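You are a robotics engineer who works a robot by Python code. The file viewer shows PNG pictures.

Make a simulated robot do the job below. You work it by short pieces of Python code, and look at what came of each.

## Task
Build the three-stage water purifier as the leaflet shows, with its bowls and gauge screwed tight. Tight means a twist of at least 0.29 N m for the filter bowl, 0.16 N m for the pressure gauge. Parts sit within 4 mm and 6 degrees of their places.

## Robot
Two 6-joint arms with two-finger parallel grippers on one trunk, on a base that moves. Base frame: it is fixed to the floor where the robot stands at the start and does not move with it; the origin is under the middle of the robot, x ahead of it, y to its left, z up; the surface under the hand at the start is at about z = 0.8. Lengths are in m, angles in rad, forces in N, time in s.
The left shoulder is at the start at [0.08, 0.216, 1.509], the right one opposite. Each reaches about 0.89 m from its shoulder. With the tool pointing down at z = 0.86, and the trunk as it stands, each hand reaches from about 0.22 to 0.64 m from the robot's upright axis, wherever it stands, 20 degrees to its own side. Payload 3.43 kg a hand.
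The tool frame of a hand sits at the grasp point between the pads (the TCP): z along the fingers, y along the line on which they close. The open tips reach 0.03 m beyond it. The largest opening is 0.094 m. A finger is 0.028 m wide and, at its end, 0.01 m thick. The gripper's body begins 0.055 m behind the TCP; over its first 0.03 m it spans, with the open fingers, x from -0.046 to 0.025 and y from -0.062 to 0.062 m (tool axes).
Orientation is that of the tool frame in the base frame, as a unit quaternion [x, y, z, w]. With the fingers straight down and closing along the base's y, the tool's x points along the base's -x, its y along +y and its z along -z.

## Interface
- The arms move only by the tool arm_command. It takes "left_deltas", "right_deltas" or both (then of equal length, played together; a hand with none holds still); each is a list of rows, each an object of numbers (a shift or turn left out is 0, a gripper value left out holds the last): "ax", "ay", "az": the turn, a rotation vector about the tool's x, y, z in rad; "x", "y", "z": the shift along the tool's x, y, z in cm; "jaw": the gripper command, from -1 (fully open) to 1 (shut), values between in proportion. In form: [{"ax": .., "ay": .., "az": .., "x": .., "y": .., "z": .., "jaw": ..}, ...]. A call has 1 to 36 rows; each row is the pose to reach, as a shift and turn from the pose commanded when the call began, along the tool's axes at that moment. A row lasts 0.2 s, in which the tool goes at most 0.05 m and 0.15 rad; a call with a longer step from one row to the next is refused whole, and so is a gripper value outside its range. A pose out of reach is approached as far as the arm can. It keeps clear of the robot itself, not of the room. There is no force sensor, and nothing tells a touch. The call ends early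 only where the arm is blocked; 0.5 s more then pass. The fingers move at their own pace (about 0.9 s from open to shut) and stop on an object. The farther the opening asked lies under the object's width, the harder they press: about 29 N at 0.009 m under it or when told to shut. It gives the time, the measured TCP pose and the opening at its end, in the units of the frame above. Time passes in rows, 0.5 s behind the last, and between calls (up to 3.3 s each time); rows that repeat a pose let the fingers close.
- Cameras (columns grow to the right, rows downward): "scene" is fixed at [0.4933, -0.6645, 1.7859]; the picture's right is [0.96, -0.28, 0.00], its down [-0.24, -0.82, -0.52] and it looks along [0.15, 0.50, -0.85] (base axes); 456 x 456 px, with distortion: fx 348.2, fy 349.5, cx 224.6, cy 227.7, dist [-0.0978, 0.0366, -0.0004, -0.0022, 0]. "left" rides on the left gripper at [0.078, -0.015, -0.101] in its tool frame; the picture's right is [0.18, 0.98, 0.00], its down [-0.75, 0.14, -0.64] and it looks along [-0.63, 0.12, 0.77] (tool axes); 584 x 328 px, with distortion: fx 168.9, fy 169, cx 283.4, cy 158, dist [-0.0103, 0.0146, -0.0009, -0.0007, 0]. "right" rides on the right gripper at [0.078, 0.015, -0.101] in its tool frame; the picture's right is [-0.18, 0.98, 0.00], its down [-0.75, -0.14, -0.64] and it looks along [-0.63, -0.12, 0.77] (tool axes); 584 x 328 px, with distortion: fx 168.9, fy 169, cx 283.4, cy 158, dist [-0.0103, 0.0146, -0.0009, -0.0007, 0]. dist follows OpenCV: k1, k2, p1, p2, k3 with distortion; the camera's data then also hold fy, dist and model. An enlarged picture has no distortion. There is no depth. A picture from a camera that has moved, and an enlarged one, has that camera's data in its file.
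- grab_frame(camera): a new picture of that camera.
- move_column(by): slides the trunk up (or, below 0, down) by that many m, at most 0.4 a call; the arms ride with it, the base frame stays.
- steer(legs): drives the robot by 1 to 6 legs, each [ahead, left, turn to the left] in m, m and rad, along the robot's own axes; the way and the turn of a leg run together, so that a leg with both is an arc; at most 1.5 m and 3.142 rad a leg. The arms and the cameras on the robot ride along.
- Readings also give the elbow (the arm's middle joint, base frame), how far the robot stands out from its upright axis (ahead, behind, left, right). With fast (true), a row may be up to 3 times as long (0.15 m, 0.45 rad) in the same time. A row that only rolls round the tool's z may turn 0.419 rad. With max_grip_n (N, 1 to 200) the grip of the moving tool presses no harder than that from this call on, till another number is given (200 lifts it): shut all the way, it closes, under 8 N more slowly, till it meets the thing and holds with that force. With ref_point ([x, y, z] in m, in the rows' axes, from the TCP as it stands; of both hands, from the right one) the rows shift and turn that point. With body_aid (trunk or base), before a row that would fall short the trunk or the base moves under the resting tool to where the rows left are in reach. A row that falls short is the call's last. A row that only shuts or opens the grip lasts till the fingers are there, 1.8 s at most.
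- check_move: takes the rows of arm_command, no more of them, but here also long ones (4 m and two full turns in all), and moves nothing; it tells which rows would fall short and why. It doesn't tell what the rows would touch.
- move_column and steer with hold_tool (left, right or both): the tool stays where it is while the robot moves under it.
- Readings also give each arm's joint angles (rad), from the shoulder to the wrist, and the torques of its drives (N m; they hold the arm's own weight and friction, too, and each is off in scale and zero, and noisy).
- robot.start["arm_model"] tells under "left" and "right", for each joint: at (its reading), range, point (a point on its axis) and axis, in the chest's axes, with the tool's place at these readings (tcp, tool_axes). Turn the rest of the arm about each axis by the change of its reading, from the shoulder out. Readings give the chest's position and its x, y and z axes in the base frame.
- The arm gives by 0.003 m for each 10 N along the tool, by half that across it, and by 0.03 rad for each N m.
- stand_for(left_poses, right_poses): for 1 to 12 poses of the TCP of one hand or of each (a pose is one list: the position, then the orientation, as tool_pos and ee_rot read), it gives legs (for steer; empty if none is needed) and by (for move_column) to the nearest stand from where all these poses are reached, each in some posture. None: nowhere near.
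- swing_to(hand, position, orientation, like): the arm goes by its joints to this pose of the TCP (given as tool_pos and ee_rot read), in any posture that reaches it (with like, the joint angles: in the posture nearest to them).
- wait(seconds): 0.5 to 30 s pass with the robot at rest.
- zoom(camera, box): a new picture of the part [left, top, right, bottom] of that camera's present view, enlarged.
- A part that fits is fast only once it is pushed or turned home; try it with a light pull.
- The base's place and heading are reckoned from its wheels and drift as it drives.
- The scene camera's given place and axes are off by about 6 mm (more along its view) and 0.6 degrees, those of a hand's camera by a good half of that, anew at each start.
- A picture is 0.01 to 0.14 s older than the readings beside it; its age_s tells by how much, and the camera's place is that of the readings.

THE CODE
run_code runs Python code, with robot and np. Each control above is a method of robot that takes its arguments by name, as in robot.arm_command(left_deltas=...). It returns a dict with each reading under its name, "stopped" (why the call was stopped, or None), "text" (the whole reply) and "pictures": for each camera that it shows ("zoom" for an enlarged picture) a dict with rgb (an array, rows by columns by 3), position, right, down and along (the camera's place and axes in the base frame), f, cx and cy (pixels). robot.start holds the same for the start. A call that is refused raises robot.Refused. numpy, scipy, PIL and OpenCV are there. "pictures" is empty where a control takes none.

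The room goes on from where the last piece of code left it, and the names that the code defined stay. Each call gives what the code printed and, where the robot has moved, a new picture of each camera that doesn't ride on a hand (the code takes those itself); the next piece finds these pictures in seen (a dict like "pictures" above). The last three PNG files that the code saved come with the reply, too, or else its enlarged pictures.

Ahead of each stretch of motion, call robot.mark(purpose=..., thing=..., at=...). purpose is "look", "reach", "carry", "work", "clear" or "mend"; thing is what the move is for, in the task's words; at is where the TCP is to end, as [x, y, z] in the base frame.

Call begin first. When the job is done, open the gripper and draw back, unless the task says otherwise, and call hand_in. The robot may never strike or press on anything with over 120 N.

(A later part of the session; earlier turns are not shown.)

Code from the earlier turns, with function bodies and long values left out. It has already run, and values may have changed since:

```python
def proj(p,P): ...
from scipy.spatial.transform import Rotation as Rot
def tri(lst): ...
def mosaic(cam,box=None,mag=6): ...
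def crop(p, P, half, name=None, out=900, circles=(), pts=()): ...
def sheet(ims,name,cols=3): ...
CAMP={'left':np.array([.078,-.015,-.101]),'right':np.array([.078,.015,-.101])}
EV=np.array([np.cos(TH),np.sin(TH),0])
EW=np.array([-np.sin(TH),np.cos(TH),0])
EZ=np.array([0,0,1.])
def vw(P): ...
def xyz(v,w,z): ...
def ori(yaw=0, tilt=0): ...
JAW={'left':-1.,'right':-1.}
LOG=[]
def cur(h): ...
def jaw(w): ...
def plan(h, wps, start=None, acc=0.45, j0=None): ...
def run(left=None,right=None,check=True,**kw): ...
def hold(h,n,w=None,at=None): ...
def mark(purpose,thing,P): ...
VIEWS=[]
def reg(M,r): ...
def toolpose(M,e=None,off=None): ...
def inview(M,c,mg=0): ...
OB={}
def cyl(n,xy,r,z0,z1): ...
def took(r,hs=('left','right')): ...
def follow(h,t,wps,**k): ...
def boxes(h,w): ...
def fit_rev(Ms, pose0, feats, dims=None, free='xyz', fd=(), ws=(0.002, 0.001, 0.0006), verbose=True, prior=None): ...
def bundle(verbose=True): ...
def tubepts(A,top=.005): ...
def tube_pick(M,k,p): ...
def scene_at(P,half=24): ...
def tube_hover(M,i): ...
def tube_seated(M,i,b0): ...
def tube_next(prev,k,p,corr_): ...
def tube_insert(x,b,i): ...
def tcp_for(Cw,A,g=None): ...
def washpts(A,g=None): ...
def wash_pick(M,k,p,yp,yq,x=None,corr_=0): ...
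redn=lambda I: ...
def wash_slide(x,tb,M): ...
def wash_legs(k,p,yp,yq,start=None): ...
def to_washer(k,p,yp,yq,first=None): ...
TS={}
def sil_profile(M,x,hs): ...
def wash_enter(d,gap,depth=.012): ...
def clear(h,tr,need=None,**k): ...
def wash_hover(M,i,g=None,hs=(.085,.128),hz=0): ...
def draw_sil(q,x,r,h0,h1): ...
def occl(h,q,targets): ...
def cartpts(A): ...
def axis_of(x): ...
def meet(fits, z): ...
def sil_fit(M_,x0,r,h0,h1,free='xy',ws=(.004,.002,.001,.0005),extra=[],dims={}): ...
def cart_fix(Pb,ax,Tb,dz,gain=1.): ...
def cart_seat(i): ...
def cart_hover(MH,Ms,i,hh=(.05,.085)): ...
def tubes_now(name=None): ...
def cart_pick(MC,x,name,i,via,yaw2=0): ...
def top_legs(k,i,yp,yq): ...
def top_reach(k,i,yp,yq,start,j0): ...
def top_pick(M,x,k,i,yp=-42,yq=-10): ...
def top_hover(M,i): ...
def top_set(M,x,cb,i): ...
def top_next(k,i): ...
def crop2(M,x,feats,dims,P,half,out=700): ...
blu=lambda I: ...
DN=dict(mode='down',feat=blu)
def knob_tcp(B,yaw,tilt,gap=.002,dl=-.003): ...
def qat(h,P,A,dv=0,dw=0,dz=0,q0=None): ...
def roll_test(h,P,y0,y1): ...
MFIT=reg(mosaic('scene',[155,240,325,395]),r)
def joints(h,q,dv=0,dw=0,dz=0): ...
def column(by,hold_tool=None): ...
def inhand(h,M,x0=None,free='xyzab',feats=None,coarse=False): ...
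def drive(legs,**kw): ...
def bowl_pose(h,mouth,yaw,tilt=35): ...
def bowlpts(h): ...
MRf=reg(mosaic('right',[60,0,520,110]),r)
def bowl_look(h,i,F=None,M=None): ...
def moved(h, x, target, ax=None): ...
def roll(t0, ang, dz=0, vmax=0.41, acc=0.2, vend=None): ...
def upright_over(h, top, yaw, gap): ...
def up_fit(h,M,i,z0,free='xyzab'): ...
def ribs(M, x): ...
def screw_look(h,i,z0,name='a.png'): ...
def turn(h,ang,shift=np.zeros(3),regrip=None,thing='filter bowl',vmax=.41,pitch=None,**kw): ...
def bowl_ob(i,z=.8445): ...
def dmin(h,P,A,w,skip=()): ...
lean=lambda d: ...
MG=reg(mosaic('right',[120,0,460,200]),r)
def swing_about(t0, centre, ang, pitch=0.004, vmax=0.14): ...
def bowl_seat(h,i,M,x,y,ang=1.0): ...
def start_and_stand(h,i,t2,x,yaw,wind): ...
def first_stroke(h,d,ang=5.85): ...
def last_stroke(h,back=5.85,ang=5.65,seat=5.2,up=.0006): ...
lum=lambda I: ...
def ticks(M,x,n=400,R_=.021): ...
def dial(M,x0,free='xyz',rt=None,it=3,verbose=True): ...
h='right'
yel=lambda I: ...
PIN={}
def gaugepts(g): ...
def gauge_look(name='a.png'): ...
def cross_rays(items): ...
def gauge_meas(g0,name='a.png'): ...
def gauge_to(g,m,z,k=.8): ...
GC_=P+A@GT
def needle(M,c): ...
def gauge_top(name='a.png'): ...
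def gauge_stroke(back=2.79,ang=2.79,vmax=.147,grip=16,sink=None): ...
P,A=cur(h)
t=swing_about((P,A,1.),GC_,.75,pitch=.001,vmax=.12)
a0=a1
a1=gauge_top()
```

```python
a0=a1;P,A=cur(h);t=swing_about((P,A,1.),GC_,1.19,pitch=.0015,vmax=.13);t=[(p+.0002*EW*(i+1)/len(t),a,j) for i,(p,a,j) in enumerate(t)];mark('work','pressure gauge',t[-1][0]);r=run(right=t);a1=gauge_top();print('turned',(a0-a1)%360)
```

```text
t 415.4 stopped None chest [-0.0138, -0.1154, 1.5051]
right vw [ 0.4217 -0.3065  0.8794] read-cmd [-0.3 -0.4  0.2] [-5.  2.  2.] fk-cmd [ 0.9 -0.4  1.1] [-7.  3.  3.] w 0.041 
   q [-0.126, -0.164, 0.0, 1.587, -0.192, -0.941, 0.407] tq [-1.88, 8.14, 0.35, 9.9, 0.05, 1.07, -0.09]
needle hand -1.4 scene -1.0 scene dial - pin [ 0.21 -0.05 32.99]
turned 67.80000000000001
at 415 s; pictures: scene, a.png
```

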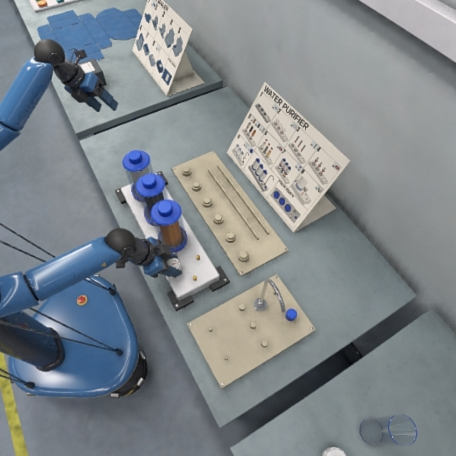

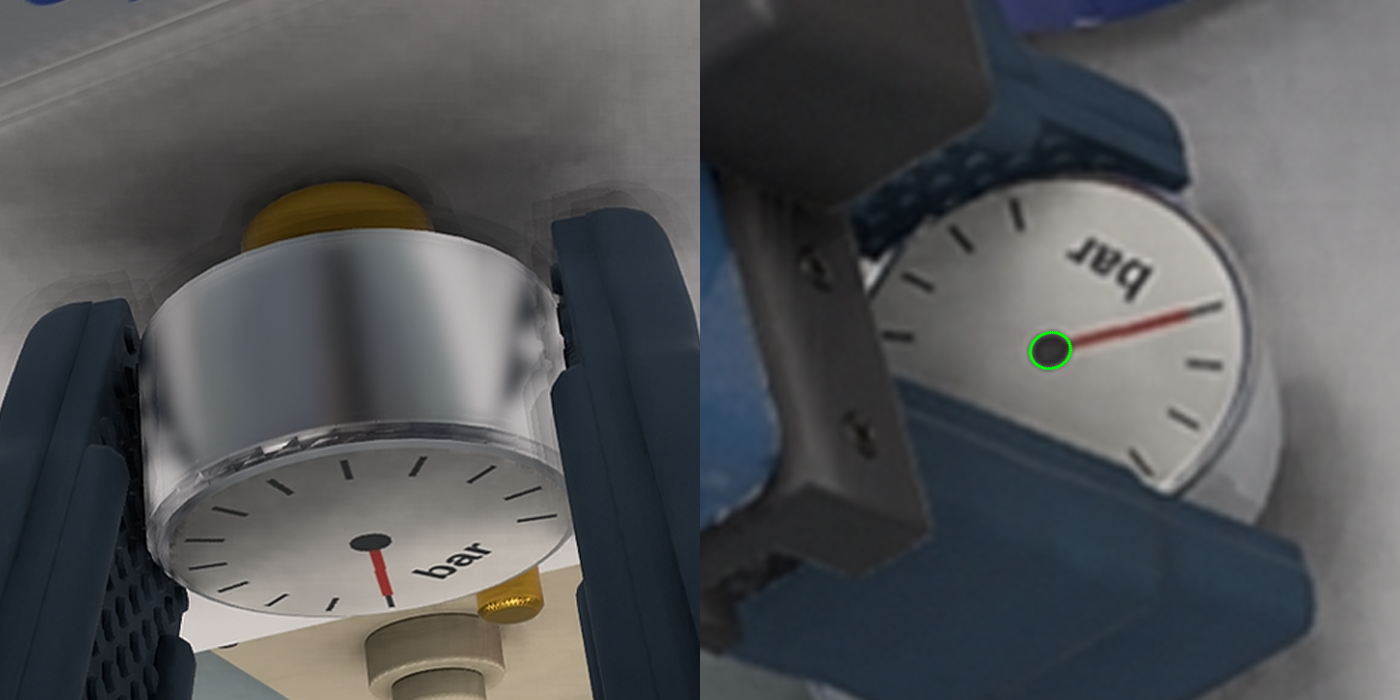

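```python
a0=a1;r=gauge_stroke(back=2.81,ang=2.45,vmax=.145,grip=17,sink=.0016);a1=gauge_top();print('turned',(a0-a1)%360)
```

```text
right 22 rows; ik err 0.0000 q4min 0.75 q6max 1.70 q7 -2.71 0.41 ['manifold:6mm finger@5', 'collar3:10mm finger@3', 'bowl3:13mm plate@21']
t 421.5 stopped None chest [-0.0121, -0.1137, 1.5056]
right vw [ 0.4355 -0.3128  0.8794] read-cmd [1.1 0.8 0.8] [-2.  0. -1.] fk-cmd [0.3 1.3 1. ] [-3.  4.  3.] w 0.041 
   q [0.08, 0.475, 0.0, 0.75, 0.209, -1.702, -2.704] tq [-0.05, 13.05, 0.35, 6.55, -0.25, -0.86, 0.0]
t 425.5 stopped None chest [-0.014, -0.1149, 1.5052]
right vw [ 0.4215 -0.3093  0.8788] read-cmd [ 1.4 -0.2  1.2] [-4. -1. 11.] fk-cmd [ 0.6 -0.5  1.2] [-5. -3. 11.] w 0.041 
   q [0.016, -0.173, 0.0, 1.592, 0.12, -0.913, -0.227] tq [-0.91, 4.22, 0.38, 7.25, 0.11, 0.02, 0.35]
needle hand -141.0 scene nan scene dial - pin [ 0.22 -0.05 32.35]
turned 139.6
at 425 s; pictures: scene, a.png
```

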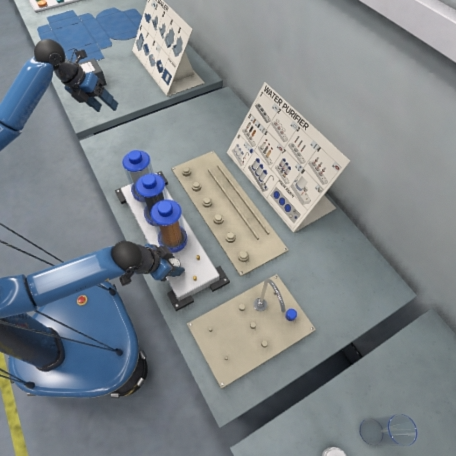

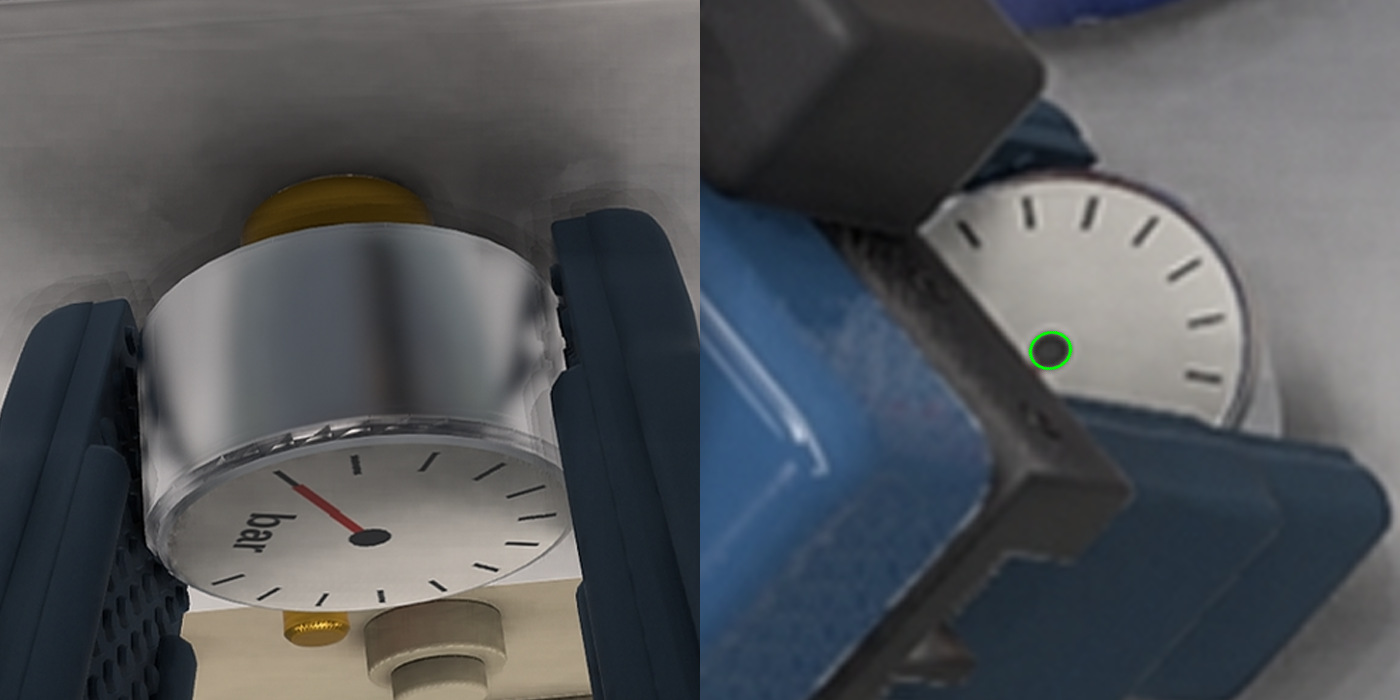

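```python
r=took(robot.wait(seconds=.5),['right'])
print('free-running right wrist torques',[x[0]['right_joint torques'][6] for x in LOG[-22:-2]])
```

```text
t 426.0 stopped None chest [-0.014, -0.1149, 1.5052]
right vw [ 0.4215 -0.3093  0.8788] read-cmd [ 1.4 -0.2  1.2] [-4. -1. 11.] fk-cmd [ 0.6 -0.5  1.1] [-4. -3.  9.] w 0.041 
   q [0.016, -0.173, 0.0, 1.592, 0.12, -0.913, -0.225] tq [-0.76, 4.09, 0.3, 7.26, 0.14, 0.06, 0.39]
free-running right wrist torques [-0.05, -0.08, 0.01, -0.02, -0.09, -0.04, 0.14, -0.09, -0.03, -0.04, 0.0, -0.1, 0.0, 0.01, -0.08, 0.0, 0.0, -0.02, -0.09, 0.0]
at 426 s; pictures: scene
```

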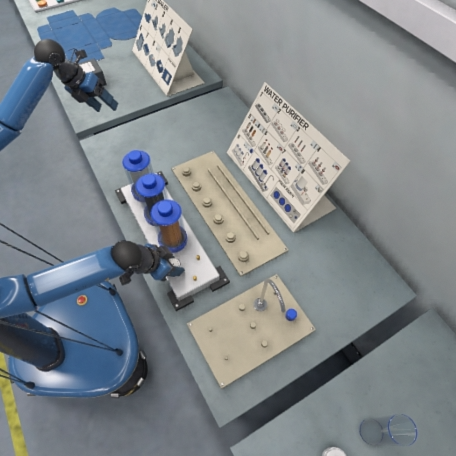

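```python
cyl('gaugeP',PIN['bg'],.0212,.853,.874);cyl('bg',PIN['bg'],.01,.84,.854)
T0=xyz(.60,-.519,.825);C0=xyz(.656,-.592,.825)
sheet([crop(MG,T0,.035,out=650),crop(MFIT,T0,.035,out=650),crop(MRf,C0,.04,out=650),crop(MFIT,T0+[0,0,.11]-.03*EW,.09,out=650),crop(MFIT,C0,.03,out=650),crop(MRf,T0+[0,0,.11]-.04*EW,.14,out=650)],'a.png',3)
print({k:OB[k] for k in('tap','stem','cap','hold1','hold2','hold3','board1')})
```

```text
{'tap': ('b', array([ 0.6   , -0.5605,  0.983 ]), array([0.006 , 0.0475, 0.033 ])), 'stem': ('c', array([ 0.7013, -0.3709]), 0.006, 0.81, 0.98), 'cap': ('c', array([ 0.7722, -0.4295]), 0.016, 0.81, 0.837), 'hold1': ('c', array([ 0.6461, -0.3674]), 0.009, 0.81, 0.829), 'hold2': ('c', array([ 0.6594, -0.4258]), 0.009, 0.81, 0.829), 'hold3': ('c', array([ 0.6729, -0.4843]), 0.009, 0.81, 0.829), 'board1': ('b', array([ 0.542 , -0.563 ,  0.8053]), array([0.154 , 0.099 , 0.0052]))}
at 426 s; pictures: a.png
```

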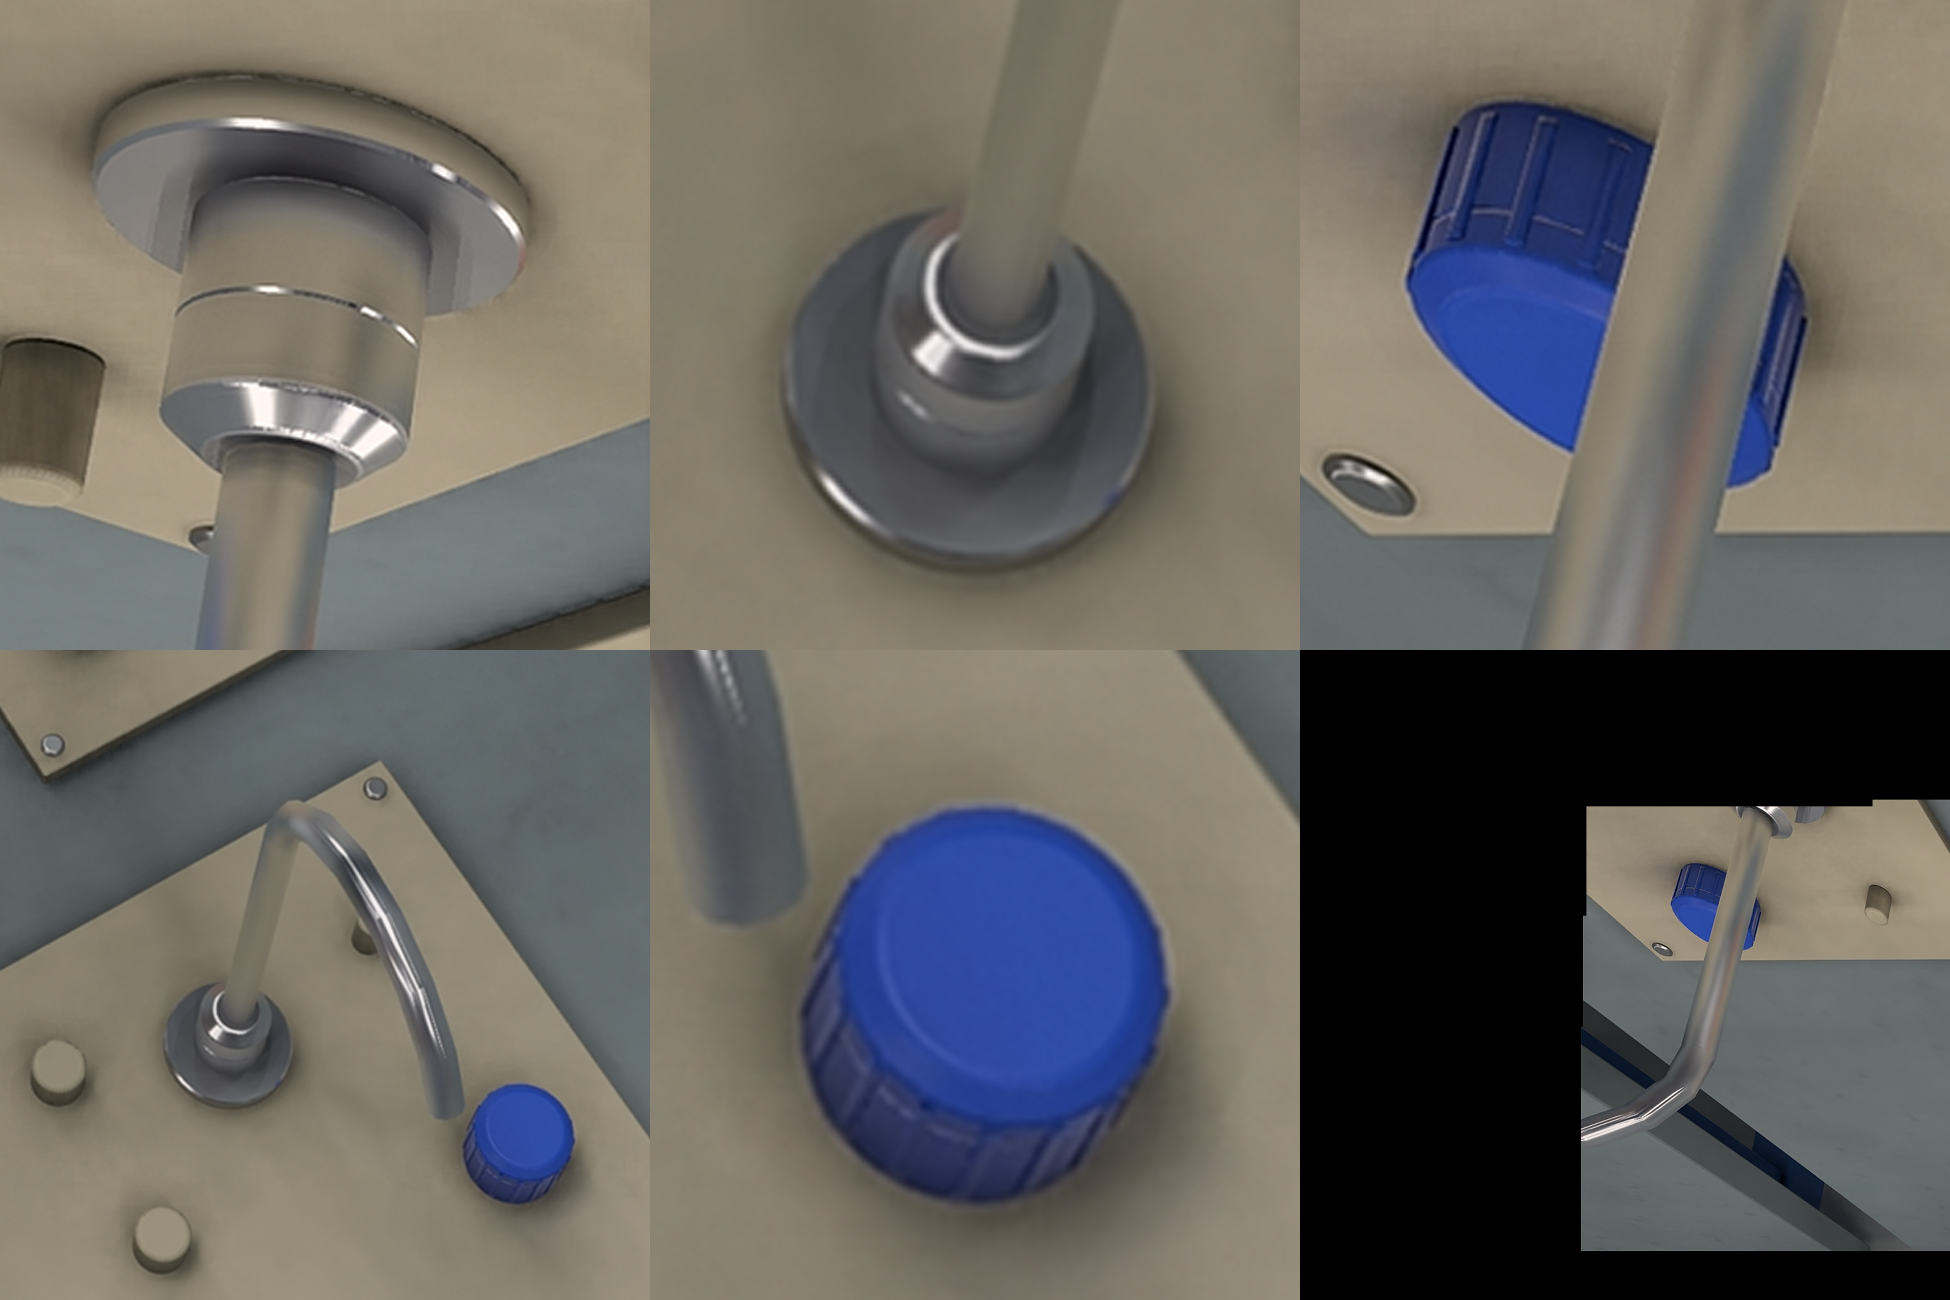

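```python
TPD=dict(rf=.020,hf=.004,rc=.0115,hc=.029,rp=.0053,h0=.0045)
TPS=[('arc','rf',0,(-70,70)),('arc','rf','hf',(80,125)),('arc','rf','hf',(-125,-80)),('sil','rp',.06,.12)]
ts,D=fit_rev([MFIT],xyz(.60,-.519,.8095),TPS,TPD,'xy',fd=('rf','rp'),ws=(.003,.002,.001,.0006));print(vw(ts[:3]))
TPH=[('arc','rf',0,(-70,70)),('arc','rf','hf',(90,130)),('arc','rf','hf',(-130,-90)),('sil','rp',.04,.075),('sil','rc',.018,.028),('arc','rc','hc',(-60,60)),('arc','rc','h0',(-60,60))]
th,D2=fit_rev([MG],ts,TPH,D,'xyz',fd=('hf','rp','rc','hc','h0'),ws=(.003,.002,.001,.0006));print(vw(th[:3]-ts[:3])*1e3)
CPD=dict(r=.0163,rt=.012,L=.028,hs=.024)
CPF=[('arc','r',0,(-70,70),DN),('arc','rt','L',(-100,100)),('arc','r','hs',(110,250),DN)]
cs,D3=fit_rev([MFIT],xyz(.656,-.592,.8095),CPF,CPD,'xy',fd=('r','rt','L','hs'),ws=(.004,.002,.001,.0006));print(vw(cs[:3]))
sheet([crop2(MG,th,TPH,D2,T0,.035,650),crop2(MFIT,ts,TPS,D,T0,.035,650),crop2(MFIT,cs,CPF,D3,C0,.03,650)],'a.png',3)
# older views that show the whole tap
c=[(i,M_['cam'],M_['r']['t']) for i,M_ in enumerate(VIEWS) if M_['cam']!='scene' and inview(M_,xyz(.6,-.6,.96),5) and inview(M_,xyz(.6,-.56,1.01),5)];print(c)
```

```text
rev [ 0.7012 -0.3726  0.8095  0.      0.    ] {'rf': 0.0193, 'rp': 0.00483} [(50, 0.08), (50, 0.07), (50, 0.07), (49, 0.05)]
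[ 0.5995 -0.5206  0.8095]
rev [ 0.7001 -0.375   0.8093  0.      0.    ] {'hf': 0.00644, 'rp': 0.00488, 'rc': 0.01088, 'hc': 0.03108, 'h0': 0.00681} [(50, 0.13), (50, 0.06), (50, 0.06), (50, 0.03), (50, 0.01), (41, 0.07), (48, 0.07)]
[-1.6129 -2.1587 -0.198 ]
rev [ 0.773  -0.431   0.8095  0.      0.    ] {'r': 0.01495, 'rt': 0.01176, 'L': 0.0248, 'hs': 0.02184} [(50, 0.05), (50, 0.1), (50, 0.03)]
[ 0.6564 -0.5937  0.8095]
[(4, 'right', 1.6), (101, 'left', 273.9)]
at 426 s; pictures: a.png
```

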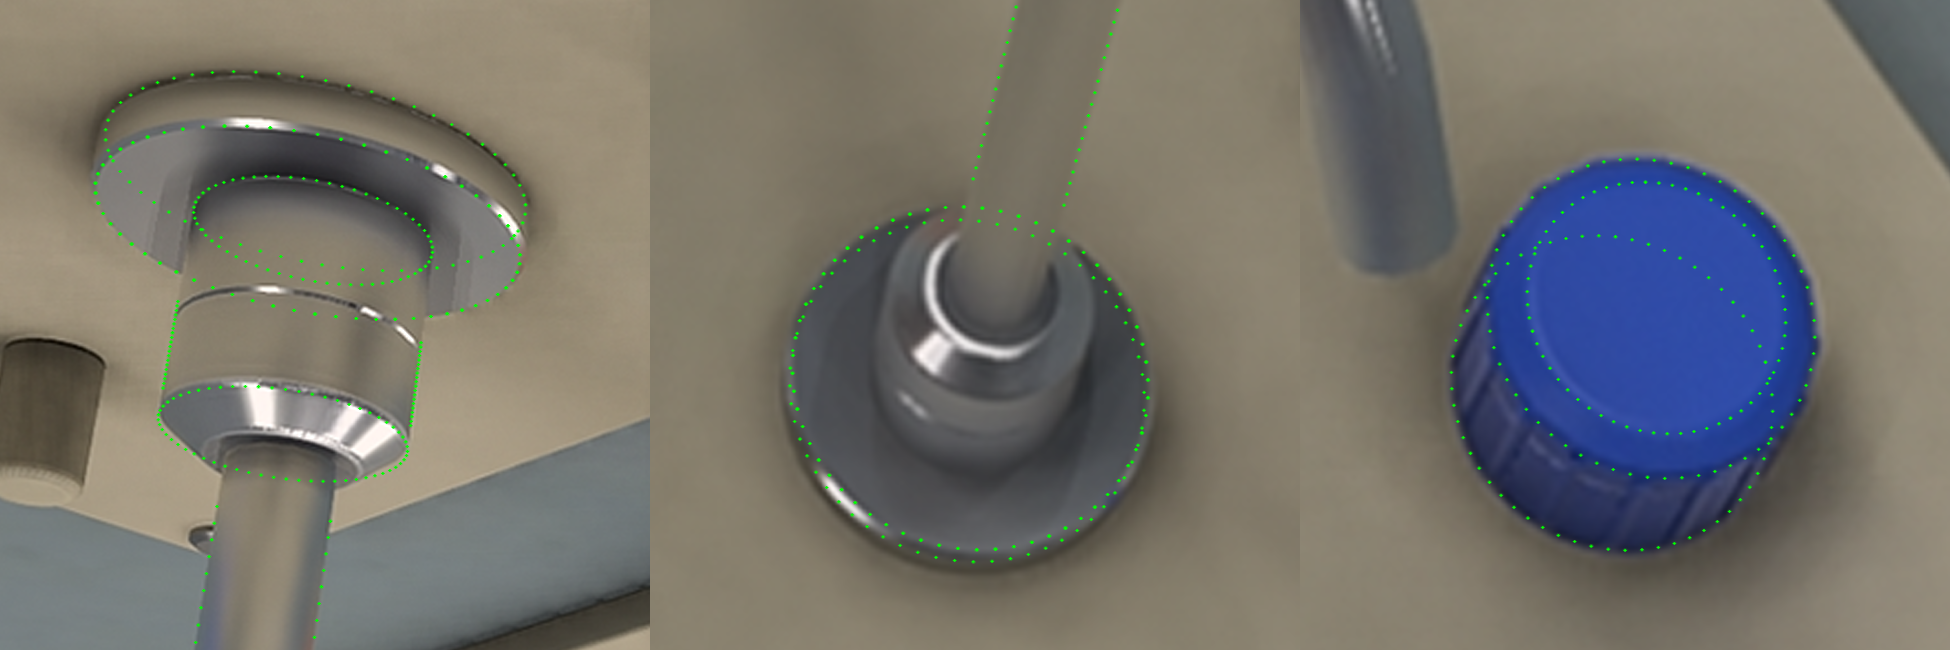

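```python
SPT=xyz(.6,-.60,.96)
QS=[crop(M_,SPT+[0,0,.0]+.03*EW,.075,out=650,pts=[SPT,xyz(.6,-.52,.96)]) for M_ in(VIEWS[4],VIEWS[101],MFIT)]; sheet(QS,'a.png',3)
```

```text
at 426 s; pictures: a.png
```

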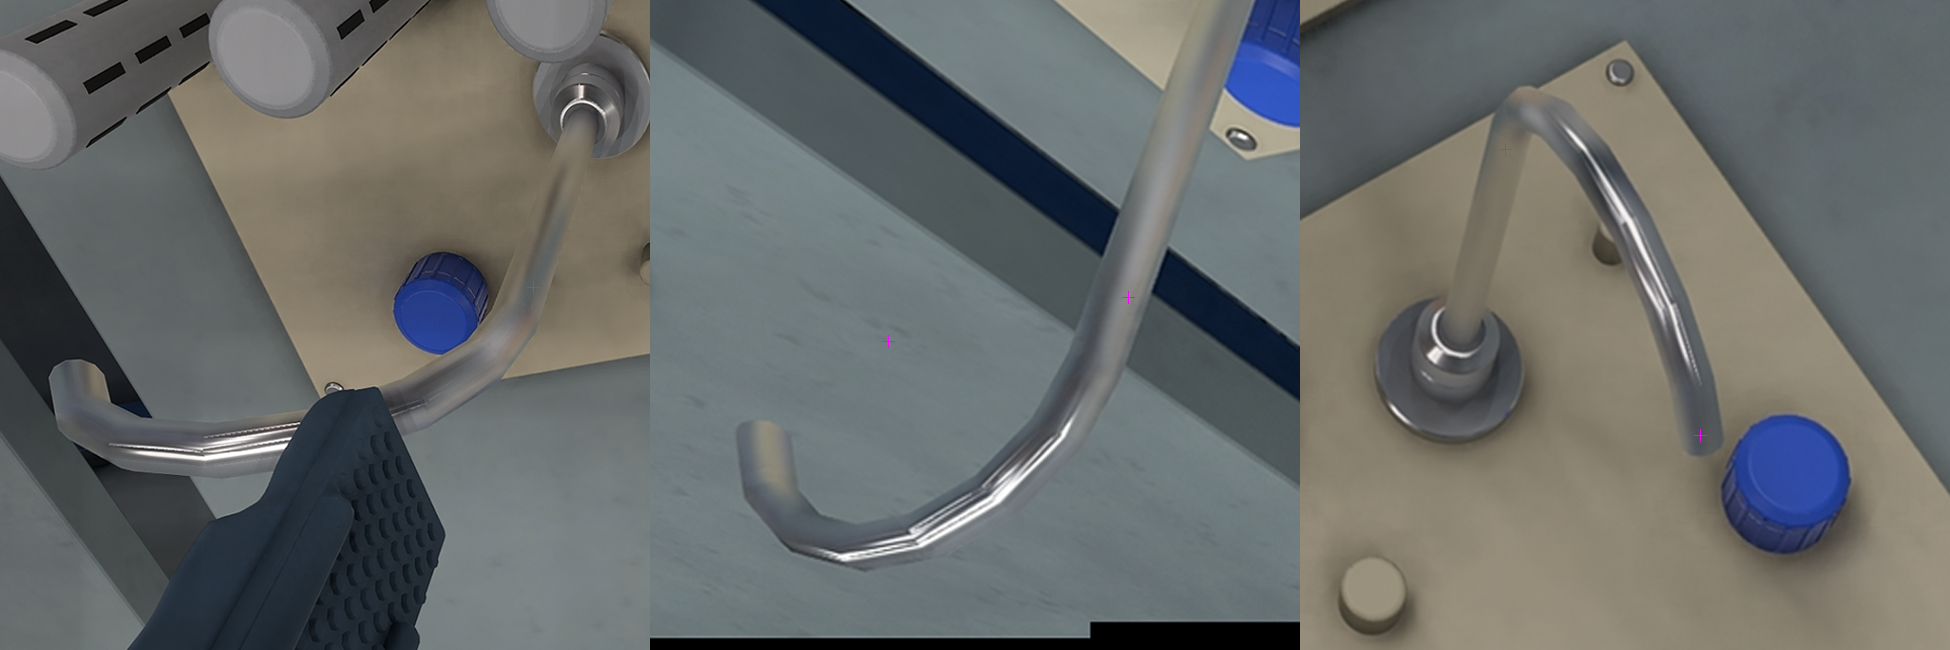

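```python
E=tri([(QS[0],77,383),(QS[1],111,430),(QS[2],403,441)]);print(vw(E),[proj(q,E)[0].round(0) for q in QS])
TB=th[:3].copy();d=vw(E-TB);print(d,np.degrees(np.arctan2(d[0],-d[1])))
# pipe model: upright, then an arc
def pipe(base,head=0,R_=.0535,h1=.162,a1=180,tail=0.0):
    u=-np.cos(np.radians(head))*EW+np.sin(np.radians(head))*EV;a=np.radians(np.linspace(0,a1,25))
    return np.vstack([base+np.outer(np.linspace(.035,h1,14),EZ),base+h1*EZ+np.outer(R_*(1-np.cos(a)),u)+np.outer(R_*np.sin(a),EZ)])
QS=[crop(M_,SPT+[0,0,.0]+.03*EW,.075,out=650,pts=pipe(TB,np.degrees(np.arctan2(d[0],-d[1])),R_=np.hypot(*d[:2])/2,h1=.16,a1=165)) for M_ in(VIEWS[4],VIEWS[101],MFIT)];sheet(QS,'a.png',3)
print('manifold heading',np.degrees(np.arctan2(*(vw(TS['3'][:3]-TS['1'][:3])[:2]*[1,-1]))))
```

```text
[ 0.5889 -0.6084  0.9927] [array([ 77., 380.]), array([114., 434.]), array([402., 443.])]
[-0.009  -0.0856  0.1834] -6.008357862430137
manifold heading -0.0941744953476279
at 426 s; pictures: a.png
```

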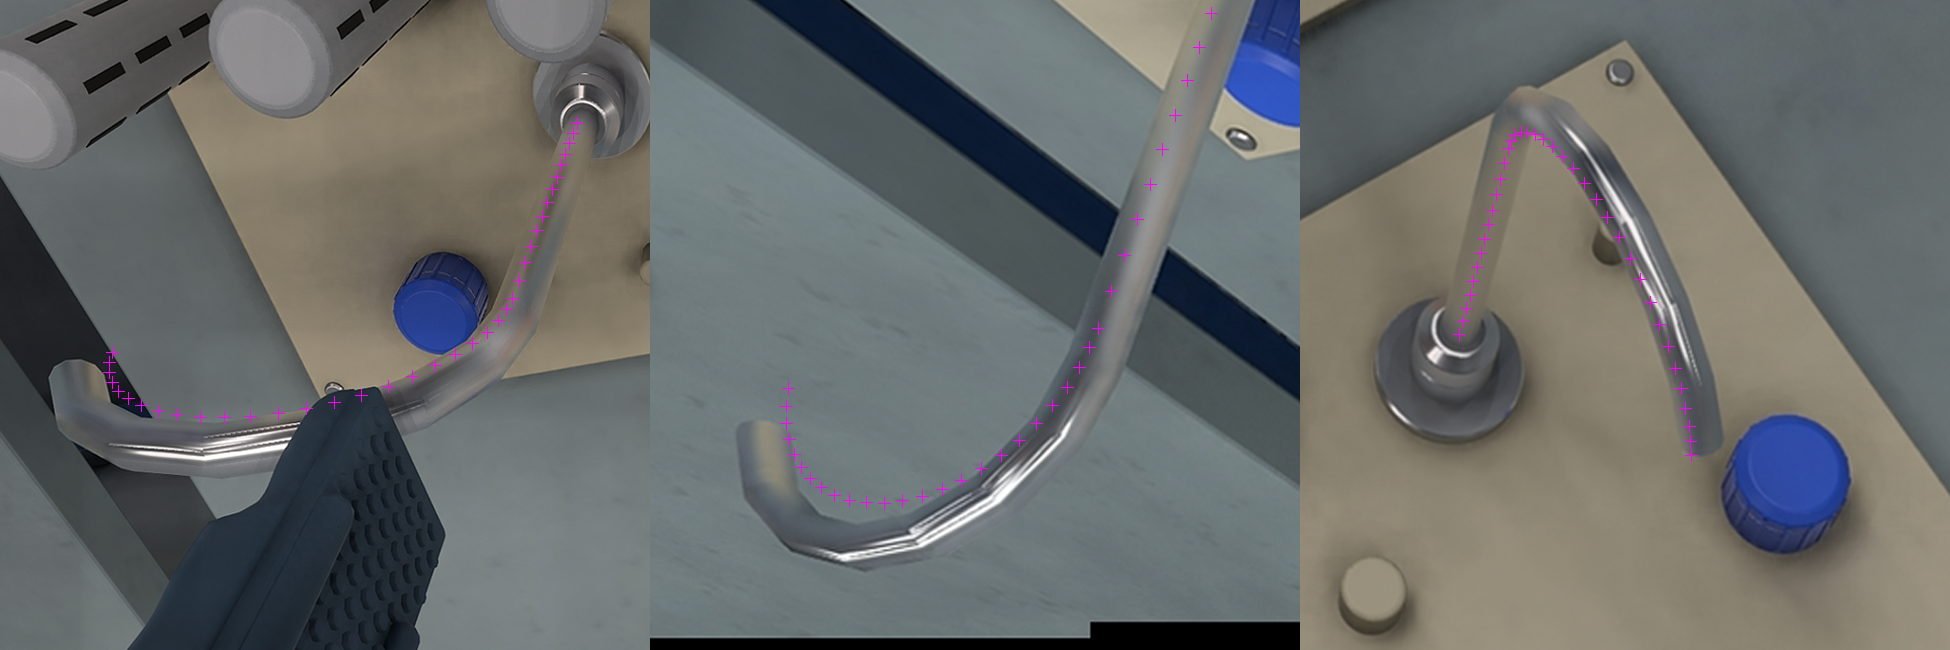

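```python
TB=(th[:3]+ts[:3])/2;HEAD=-6.6
def tap_ob(base,head,name='tp'):
    for k in[k for k in OB if k.startswith(name)]: OB.pop(k)
    cyl(name+'flange',base,.020,base[2],base[2]+.006);cyl(name+'collar',base,.011,base[2],base[2]+.034);cyl(name+'pipe',base,.005,base[2],base[2]+.17)
    for i,p in enumerate(pipe(base,head,.045,.168,162)[15::2]): cyl(name+'arc%d'%i,p,.007,p[2]-.007,p[2]+.007)
OB.pop('tap',None);OB.pop('stem',None);tap_ob(TB,HEAD);CB=cs[:3].copy();cyl('cap',CB,.0155,.81,.835)
TG=np.array([.0062,0,.0212])
def tap_tcp(base,yaw,tilt=45): A=ori(yaw,tilt);return np.array(base)+[0,0,.0195]-A@TG,A
q0=np.array([.3,.3,0,1.3,.3,-1,-.5])
for dz in(-.1,-.13,-.16):
    print(dz,'tap pick',[(y,qat('right',*tap_tcp(TB,y),dz=dz,q0=q0)[0][3].round(2)) for y in(10,18,25)],'cap pick',[(y,t_,qat('right',CB+[0,0,.013]-ori(y,t_)@[.005,0,.021],ori(y,t_),dz=dz,q0=q0)[0][3].round(2)) for y in(-24,-10) for t_ in(30,40)])
for y in(10,18,25): print('pick',y,dmin('right',*tap_tcp(TB,y),.04,skip=['tpcollar','tpflange','tppipe']))
for y in(17,25,32,40):
    P,A=tap_tcp(PIN['bf'][:3],y);o=P+A@CAMP['right']+[0,0,.02];d=(PIN['bf'][:3]-o)[:2];d/=np.linalg.norm(d)
    print('place',y,dmin('right',P,A,.036,skip=['bf']+[k for k in OB if k.startswith('tp')]),'sight line past gauge',round(abs(np.cross(d,(PIN['bg'][:3]-o)[:2]))-.021,3),qat('right',P,A,dz=-.14,q0=q0)[0].round(2))
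```

```text
-0.1 tap pick [(10, np.float64(1.09)), (18, np.float64(1.01)), (25, np.float64(0.91))] cap pick [(-24, 30, np.float64(0.34)), (-24, 40, np.float64(0.64)), (-10, 30, np.float64(0.22)), (-10, 40, np.float64(0.58))]
-0.13 tap pick [(10, np.float64(1.22)), (18, np.float64(1.14)), (25, np.float64(1.06))] cap pick [(-24, 30, np.float64(0.68)), (-24, 40, np.float64(0.84)), (-10, 30, np.float64(0.63)), (-10, 40, np.float64(0.8))]
-0.16 tap pick [(10, np.float64(1.33)), (18, np.float64(1.26)), (25, np.float64(1.18))] cap pick [(-24, 30, np.float64(0.85)), (-24, 40, np.float64(0.99)), (-10, 30, np.float64(0.81)), (-10, 40, np.float64(0.95))]
pick 10 (np.float64(0.006663034160327097), 'board1', np.str_('finger'))
pick 18 (np.float64(0.006663034160327097), 'board1', np.str_('finger'))
pick 25 (np.float64(0.006663034160327097), 'board1', np.str_('finger'))
place 17 (np.float64(0.008762027432303199), 'manifold', np.str_('finger')) sight line past gauge -0.001 [ 0.11 -0.1   0.    1.86  0.33 -1.04 -0.47]
place 25 (np.float64(0.008762027432303199), 'manifold', np.str_('finger')) sight line past gauge 0.009 [ 0.17 -0.07  0.    1.83  0.46 -1.12 -0.67]
place 32 (np.float64(0.008762027432303199), 'manifold', np.str_('finger')) sight line past gauge 0.018 [ 0.21 -0.04  0.    1.8   0.56 -1.2  -0.83]
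place 40 (np.float64(0.008762027432303199), 'manifold', np.str_('finger')) sight line past gauge 0.027 [ 0.25  0.01  0.    1.75  0.64 -1.29 -0.98]
at 426 s; pictures: none, as the robot has not moved
```

```python
DZ=.12;P,A=cur(h);GP,AP=tap_tcp(TB,20);hov=GP-.06*AP[:,2]
t=hold(h,1,w=.054);t+=follow(h,t,[dict(P=P-.045*A[:,2],v=.12,b=.02),dict(P=xyz(.45,-.44,.97),A=ori(15,40),v=.22,b=.06,w=.044),dict(P=hov+[0,0,DZ],A=AP,v=.18)])
clear(h,t[1:],need=4,top=5);clear(h,[(hov+[0,0,z],AP,jaw(.044)) for z in np.linspace(DZ,0,7)],dz=-DZ/2,top=4);clear('left',[(cur('left')[0]-[0,0,DZ],cur('left')[1],JAW['left'])],dz=-DZ)
mark('clear','pressure gauge',t[3][0]);mark('reach','tap',hov);r=run(right=t);r=column(-DZ)
MT=reg(mosaic('right',[190,20,380,200]),r);Sg=scene_at(PIN['bg'][:3]+[0,0,.03],20)
hub,_=fit_rev([Sg],PIN['bg'][:3]+[0,0,.0323],[('arc',.00194,0,(-180,180),dict(mode='up',feat=lum))],{},'xz',ws=(.001,.0007,.0005));print('needle',needle(Sg,hub[:3]),vw(hub[:3]-PIN['bg'][:3])*1e3)
sheet([crop(MT,TB+[0,0,.025],.045,out=900),crop(Sg,PIN['bg'][:3]+[0,0,.03],.045,out=900)],'a.png',2)
```

```text
right 12 rows; ik err 0.0000 q4min 1.36 q6max 1.22 q7 -1.07 -0.21 ['gaugeP:6mm finger@1', 'tparc6:9mm finger@11', 'tparc5:11mm finger@11', 'tparc4:11mm finger@11', 'tparc7:11mm finger@11']
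right 7 rows; ik err 0.0000 q4min 1.13 q6max 1.36 q7 -1.21 -0.95 ['tparc6:9mm finger@0', 'tparc5:11mm finger@0', 'tparc4:11mm finger@0', 'tparc7:11mm finger@0']
left 1 rows; ik err 0.0000 q4min 2.12 q6max 1.72 q7 -2.57 -2.57 ['bowl1:101mm plate@0', 'cart1:117mm finger@0', 'knob1:117mm plate@0', 'table:130mm finger@0']
t 429.3 stopped None chest [-0.0136, -0.1151, 1.5052]
right vw [ 0.5489 -0.5398  1.0107] read-cmd [2.3 1.6 1.1] [-7.  3.  8.] fk-cmd [0.9 0.7 1.6] [-9.  3.  6.] w 0.0438 
   q [0.616, 0.291, 0.0, 1.361, 0.661, -1.223, -1.066] tq [-1.02, 13.18, 0.42, 9.36, 0.69, 0.44, 0.01]
t 431.3 stopped None chest [-0.014, -0.1151, 1.3852]
left vw [0.45 0.19 0.98] read-cmd [ 0.7 -1.1 -1.7] [-3. -1. -3.] fk-cmd [-0.3 -0.2 -0.9] [-4. -2. -1.] w 0.0576 
   q [0.25, 0.026, 0.0, 2.115, 0.11, -1.716, -2.574] tq [0.69, 10.85, 0.23, 5.73, 0.11, 0.52, -0.08]
right vw [ 0.5489 -0.5398  0.8907] read-cmd [1.8 0.5 2.3] [-9.  3.  4.] fk-cmd [0.8 0.7 3.1] [-9.  1.  6.] w 0.0438 
   q [0.616, 0.291, 0.0, 1.365, 0.661, -1.225, -1.065] tq [-1.04, 13.75, 0.35, 8.71, 0.82, 0.42, -0.08]
rev [ 0.4871 -0.2031  0.8736  0.      0.    ] {} [(50, 0.02)]
needle -140.4 [ 0.0941 -0.0217 32.6089]
at 431 s; pictures: scene, a.png
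```

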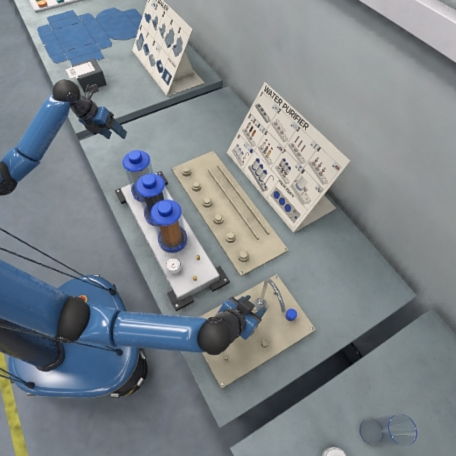

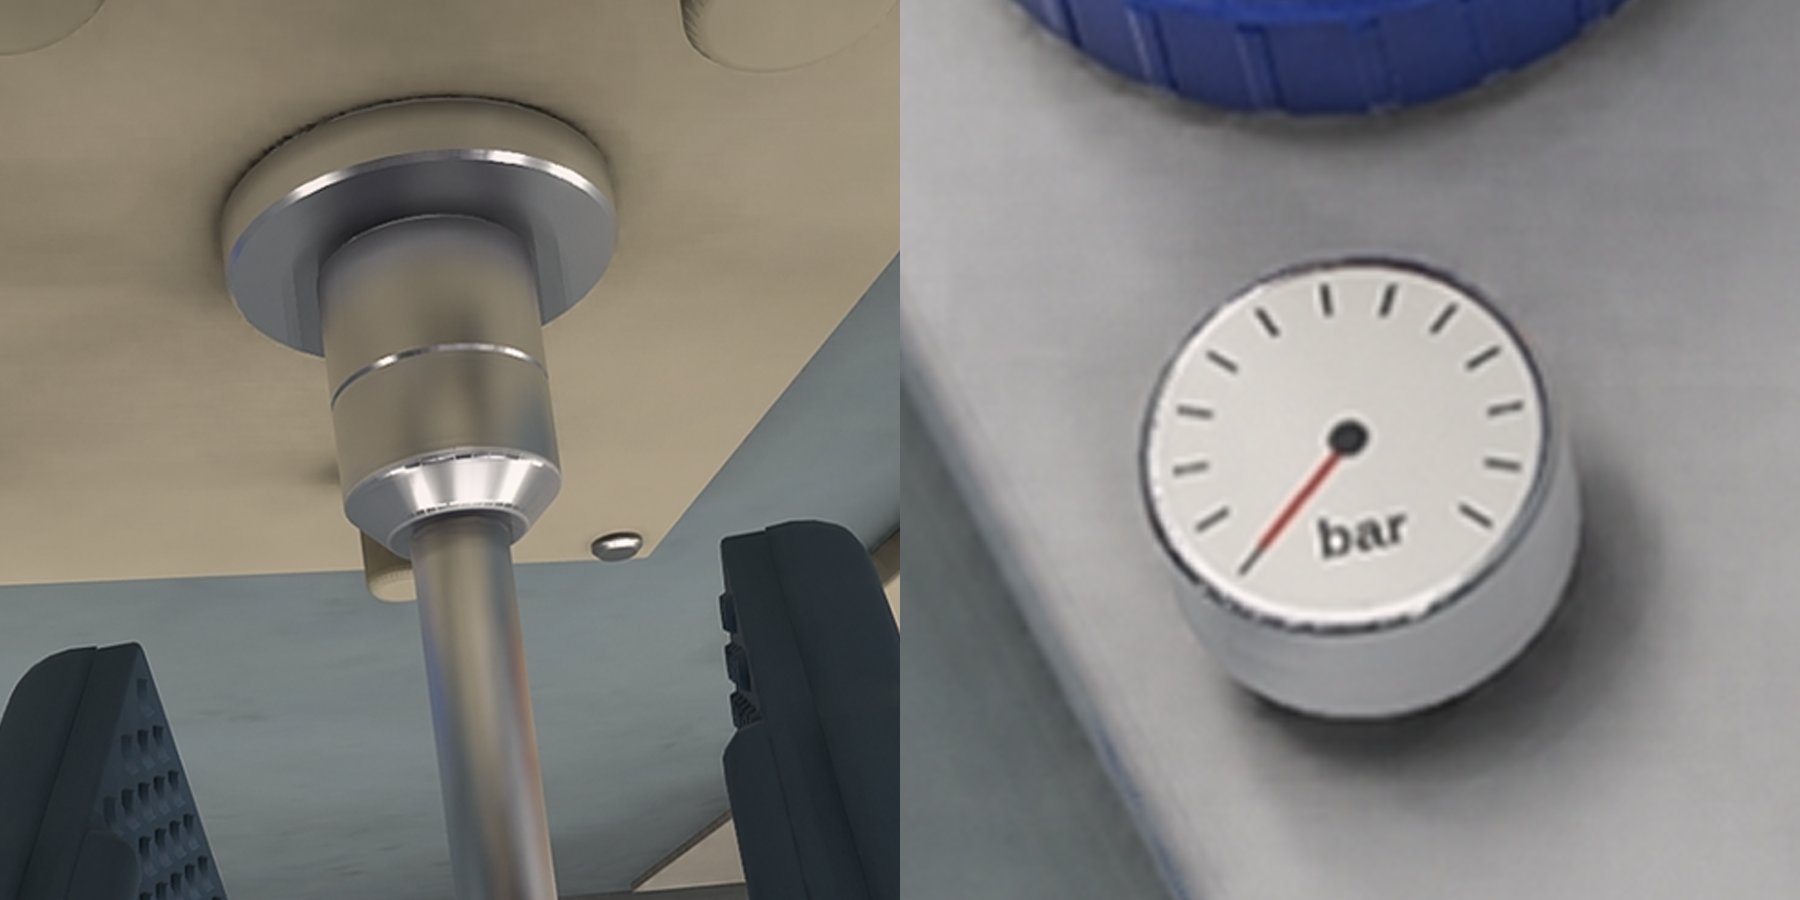

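```python
TPD=dict(rf=.0198,hf=.0064,rc=.0111,hc=.0315,rp=.005,h0=.0068,hg=.02)
TPH=[('arc','rf',0,(-70,70)),('arc','rf','hf',(95,135)),('arc','rf','hf',(-135,-95)),('sil','rp',.042,.068),('sil','rc',.019,.029),('arc','rc','hc',(-60,60)),('arc','rc','h0',(-60,60))]
tt,_=fit_rev([MT],TB,TPH,TPD,'xyz',ws=(.003,.002,.001,.0006));print(vw(tt[:3]-TB)*1e3)
tj,TPD=fit_rev([MT,MG],tt,TPH,TPD,'xyz',fd=('rf','hf','rp','rc','hc','h0'),ws=(.002,.001,.0006));print(vw(tj[:3]-TB)*1e3)
tt,_=fit_rev([MT],tj,TPH,TPD,'xyz',ws=(.001,.0006));tt2,_=fit_rev([MT],tj,TPH,TPD,'xyzab',ws=(.001,.0006));print(vw(tt[:3]-TB)*1e3)
sheet([crop2(MT,tt,TPH,TPD,TB+[0,0,.025],.04,800),crop2(MG,tj,TPH,TPD,TB+[0,0,.025],.04,800)],'a.png',2)
```

```text
rev [ 0.7039 -0.3724  0.807   0.      0.    ] {} [(50, 0.08), (50, 0.06), (50, 0.04), (50, 0.06), (50, 0.06), (44, 0.15), (50, 0.06)]
[ 3.5325  0.6289 -2.4006]
rev [ 0.7013 -0.3738  0.8086  0.      0.    ] {'rf': 0.01936, 'hf': 0.00643, 'rp': 0.00491, 'rc': 0.01097, 'hc': 0.03099, 'h0': 0.00679} [(50, 0.09), (50, 0.1), (50, 0.02), (50, 0.06), (49, 0.03), (47, 0.2), (50, 0.06), (50, 0.25), (50, 0.12), (50, 0.12), (50, 0.03), (50, 0.01), (40, 0.06), (48, 0.21)]
[ 0.6135 -0.1766 -0.7756]
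rev [ 0.7011 -0.3739  0.8088  0.      0.    ] {} [(50, 0.07), (50, 0.04), (50, 0.05), (50, 0.06), (50, 0.02), (44, 0.16), (50, 0.06)]
rev [ 0.7012 -0.3739  0.8088 -0.0019 -0.0012] {} [(50, 0.07), (50, 0.02), (50, 0.02), (50, 0.02), (50, 0.02), (44, 0.16), (50, 0.07)]
[ 0.477  -0.2065 -0.6418]
at 431 s; pictures: a.png
```

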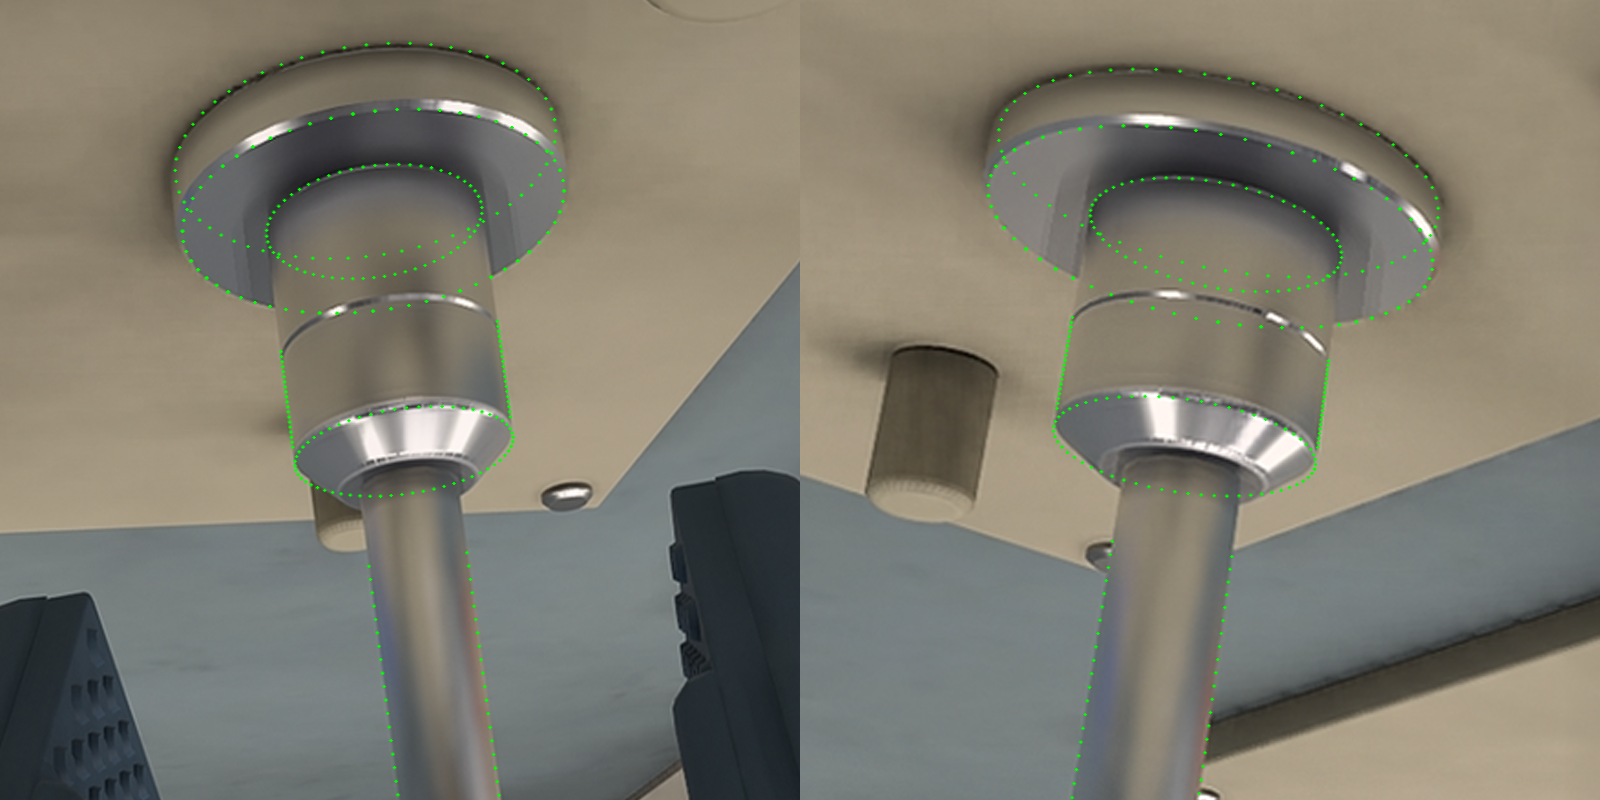

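```python
Pt,At=toolpose(MT);Pc,A=cur(h);R_=Rot.from_rotvec(np.r_[.7*Rot.from_matrix(AP@At.T).as_rotvec()[:2],0]).as_matrix();G=Pc+(tt[:3]+[0,0,.020]-R_@At@TG)-Pt;print(vw(G-Pc)*1e3)
t=plan(h,[dict(P=G-.015*A[:,2],A=R_@A,v=.08,b=.01),dict(P=G,v=.045)]);clear(h,t,need=2,skip=['tpflange']);t+=hold(h,1,at=t[-1])+hold(h,1,w=0,at=t[-1])
mark('reach','tap',G);r=run(right=t,max_grip_n=200)
TPG=[('arc','rf',0,(-70,70)),('sil','rp',.042,.06),('arc','rc','hc',(-55,55)),('arc','rc','h0',(-55,55)),('arc',.0198,.0052,(-65,65))]
M=reg(mosaic('right',[200,20,370,175]),r);tg,_=fit_rev([M],tt,TPG[:4],TPD,'xyz',ws=(.002,.001,.0006));Pt,At=toolpose(M);print(At.T@(tg[:3]+[0,0,.02]-Pt)*1e3,vw(tg[:3]-tt[:3])*1e3)
S_=scene_at(TB+[0,0,.1]-.03*EW,40)
sheet([crop2(M,tg,TPG,TPD,TB+[0,0,.025],.04,800),crop(S_,SPT+.03*EW,.075,out=800,pts=[E])],'a.png',2)
```

```text
[ 38.501   13.5091 -45.2769]
right 6 rows; ik err 0.0000 q4min 1.06 q6max 1.20 q7 -1.15 -1.08 ['board1:4mm finger@5', 'table:8mm finger@5', 'tpcollar:12mm finger@5', 'hold1:13mm finger@5']
t 433.8 stopped None chest [-0.0141, -0.115, 1.3852]
right vw [ 0.5874 -0.5263  0.8454] read-cmd [0.2 1.1 1.8] [-8.  2.  5.] fk-cmd [-1.3  0.5  1.2] [-5.  1.  6.] w 0.0213 
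   q [0.552, 0.387, 0.0, 1.07, 0.707, -1.033, -1.147] tq [-0.78, 13.77, 0.35, 8.46, 0.59, 0.29, -0.08]
rev [ 0.6967 -0.375   0.8098  0.      0.    ] {} [(50, 0.08), (35, 0.15), (42, 0.11), (50, 0.14)]
[ 5.8123  0.493  17.3535] [-4.5272 -0.0937  1.0762]
at 434 s; pictures: scene, a.png
```

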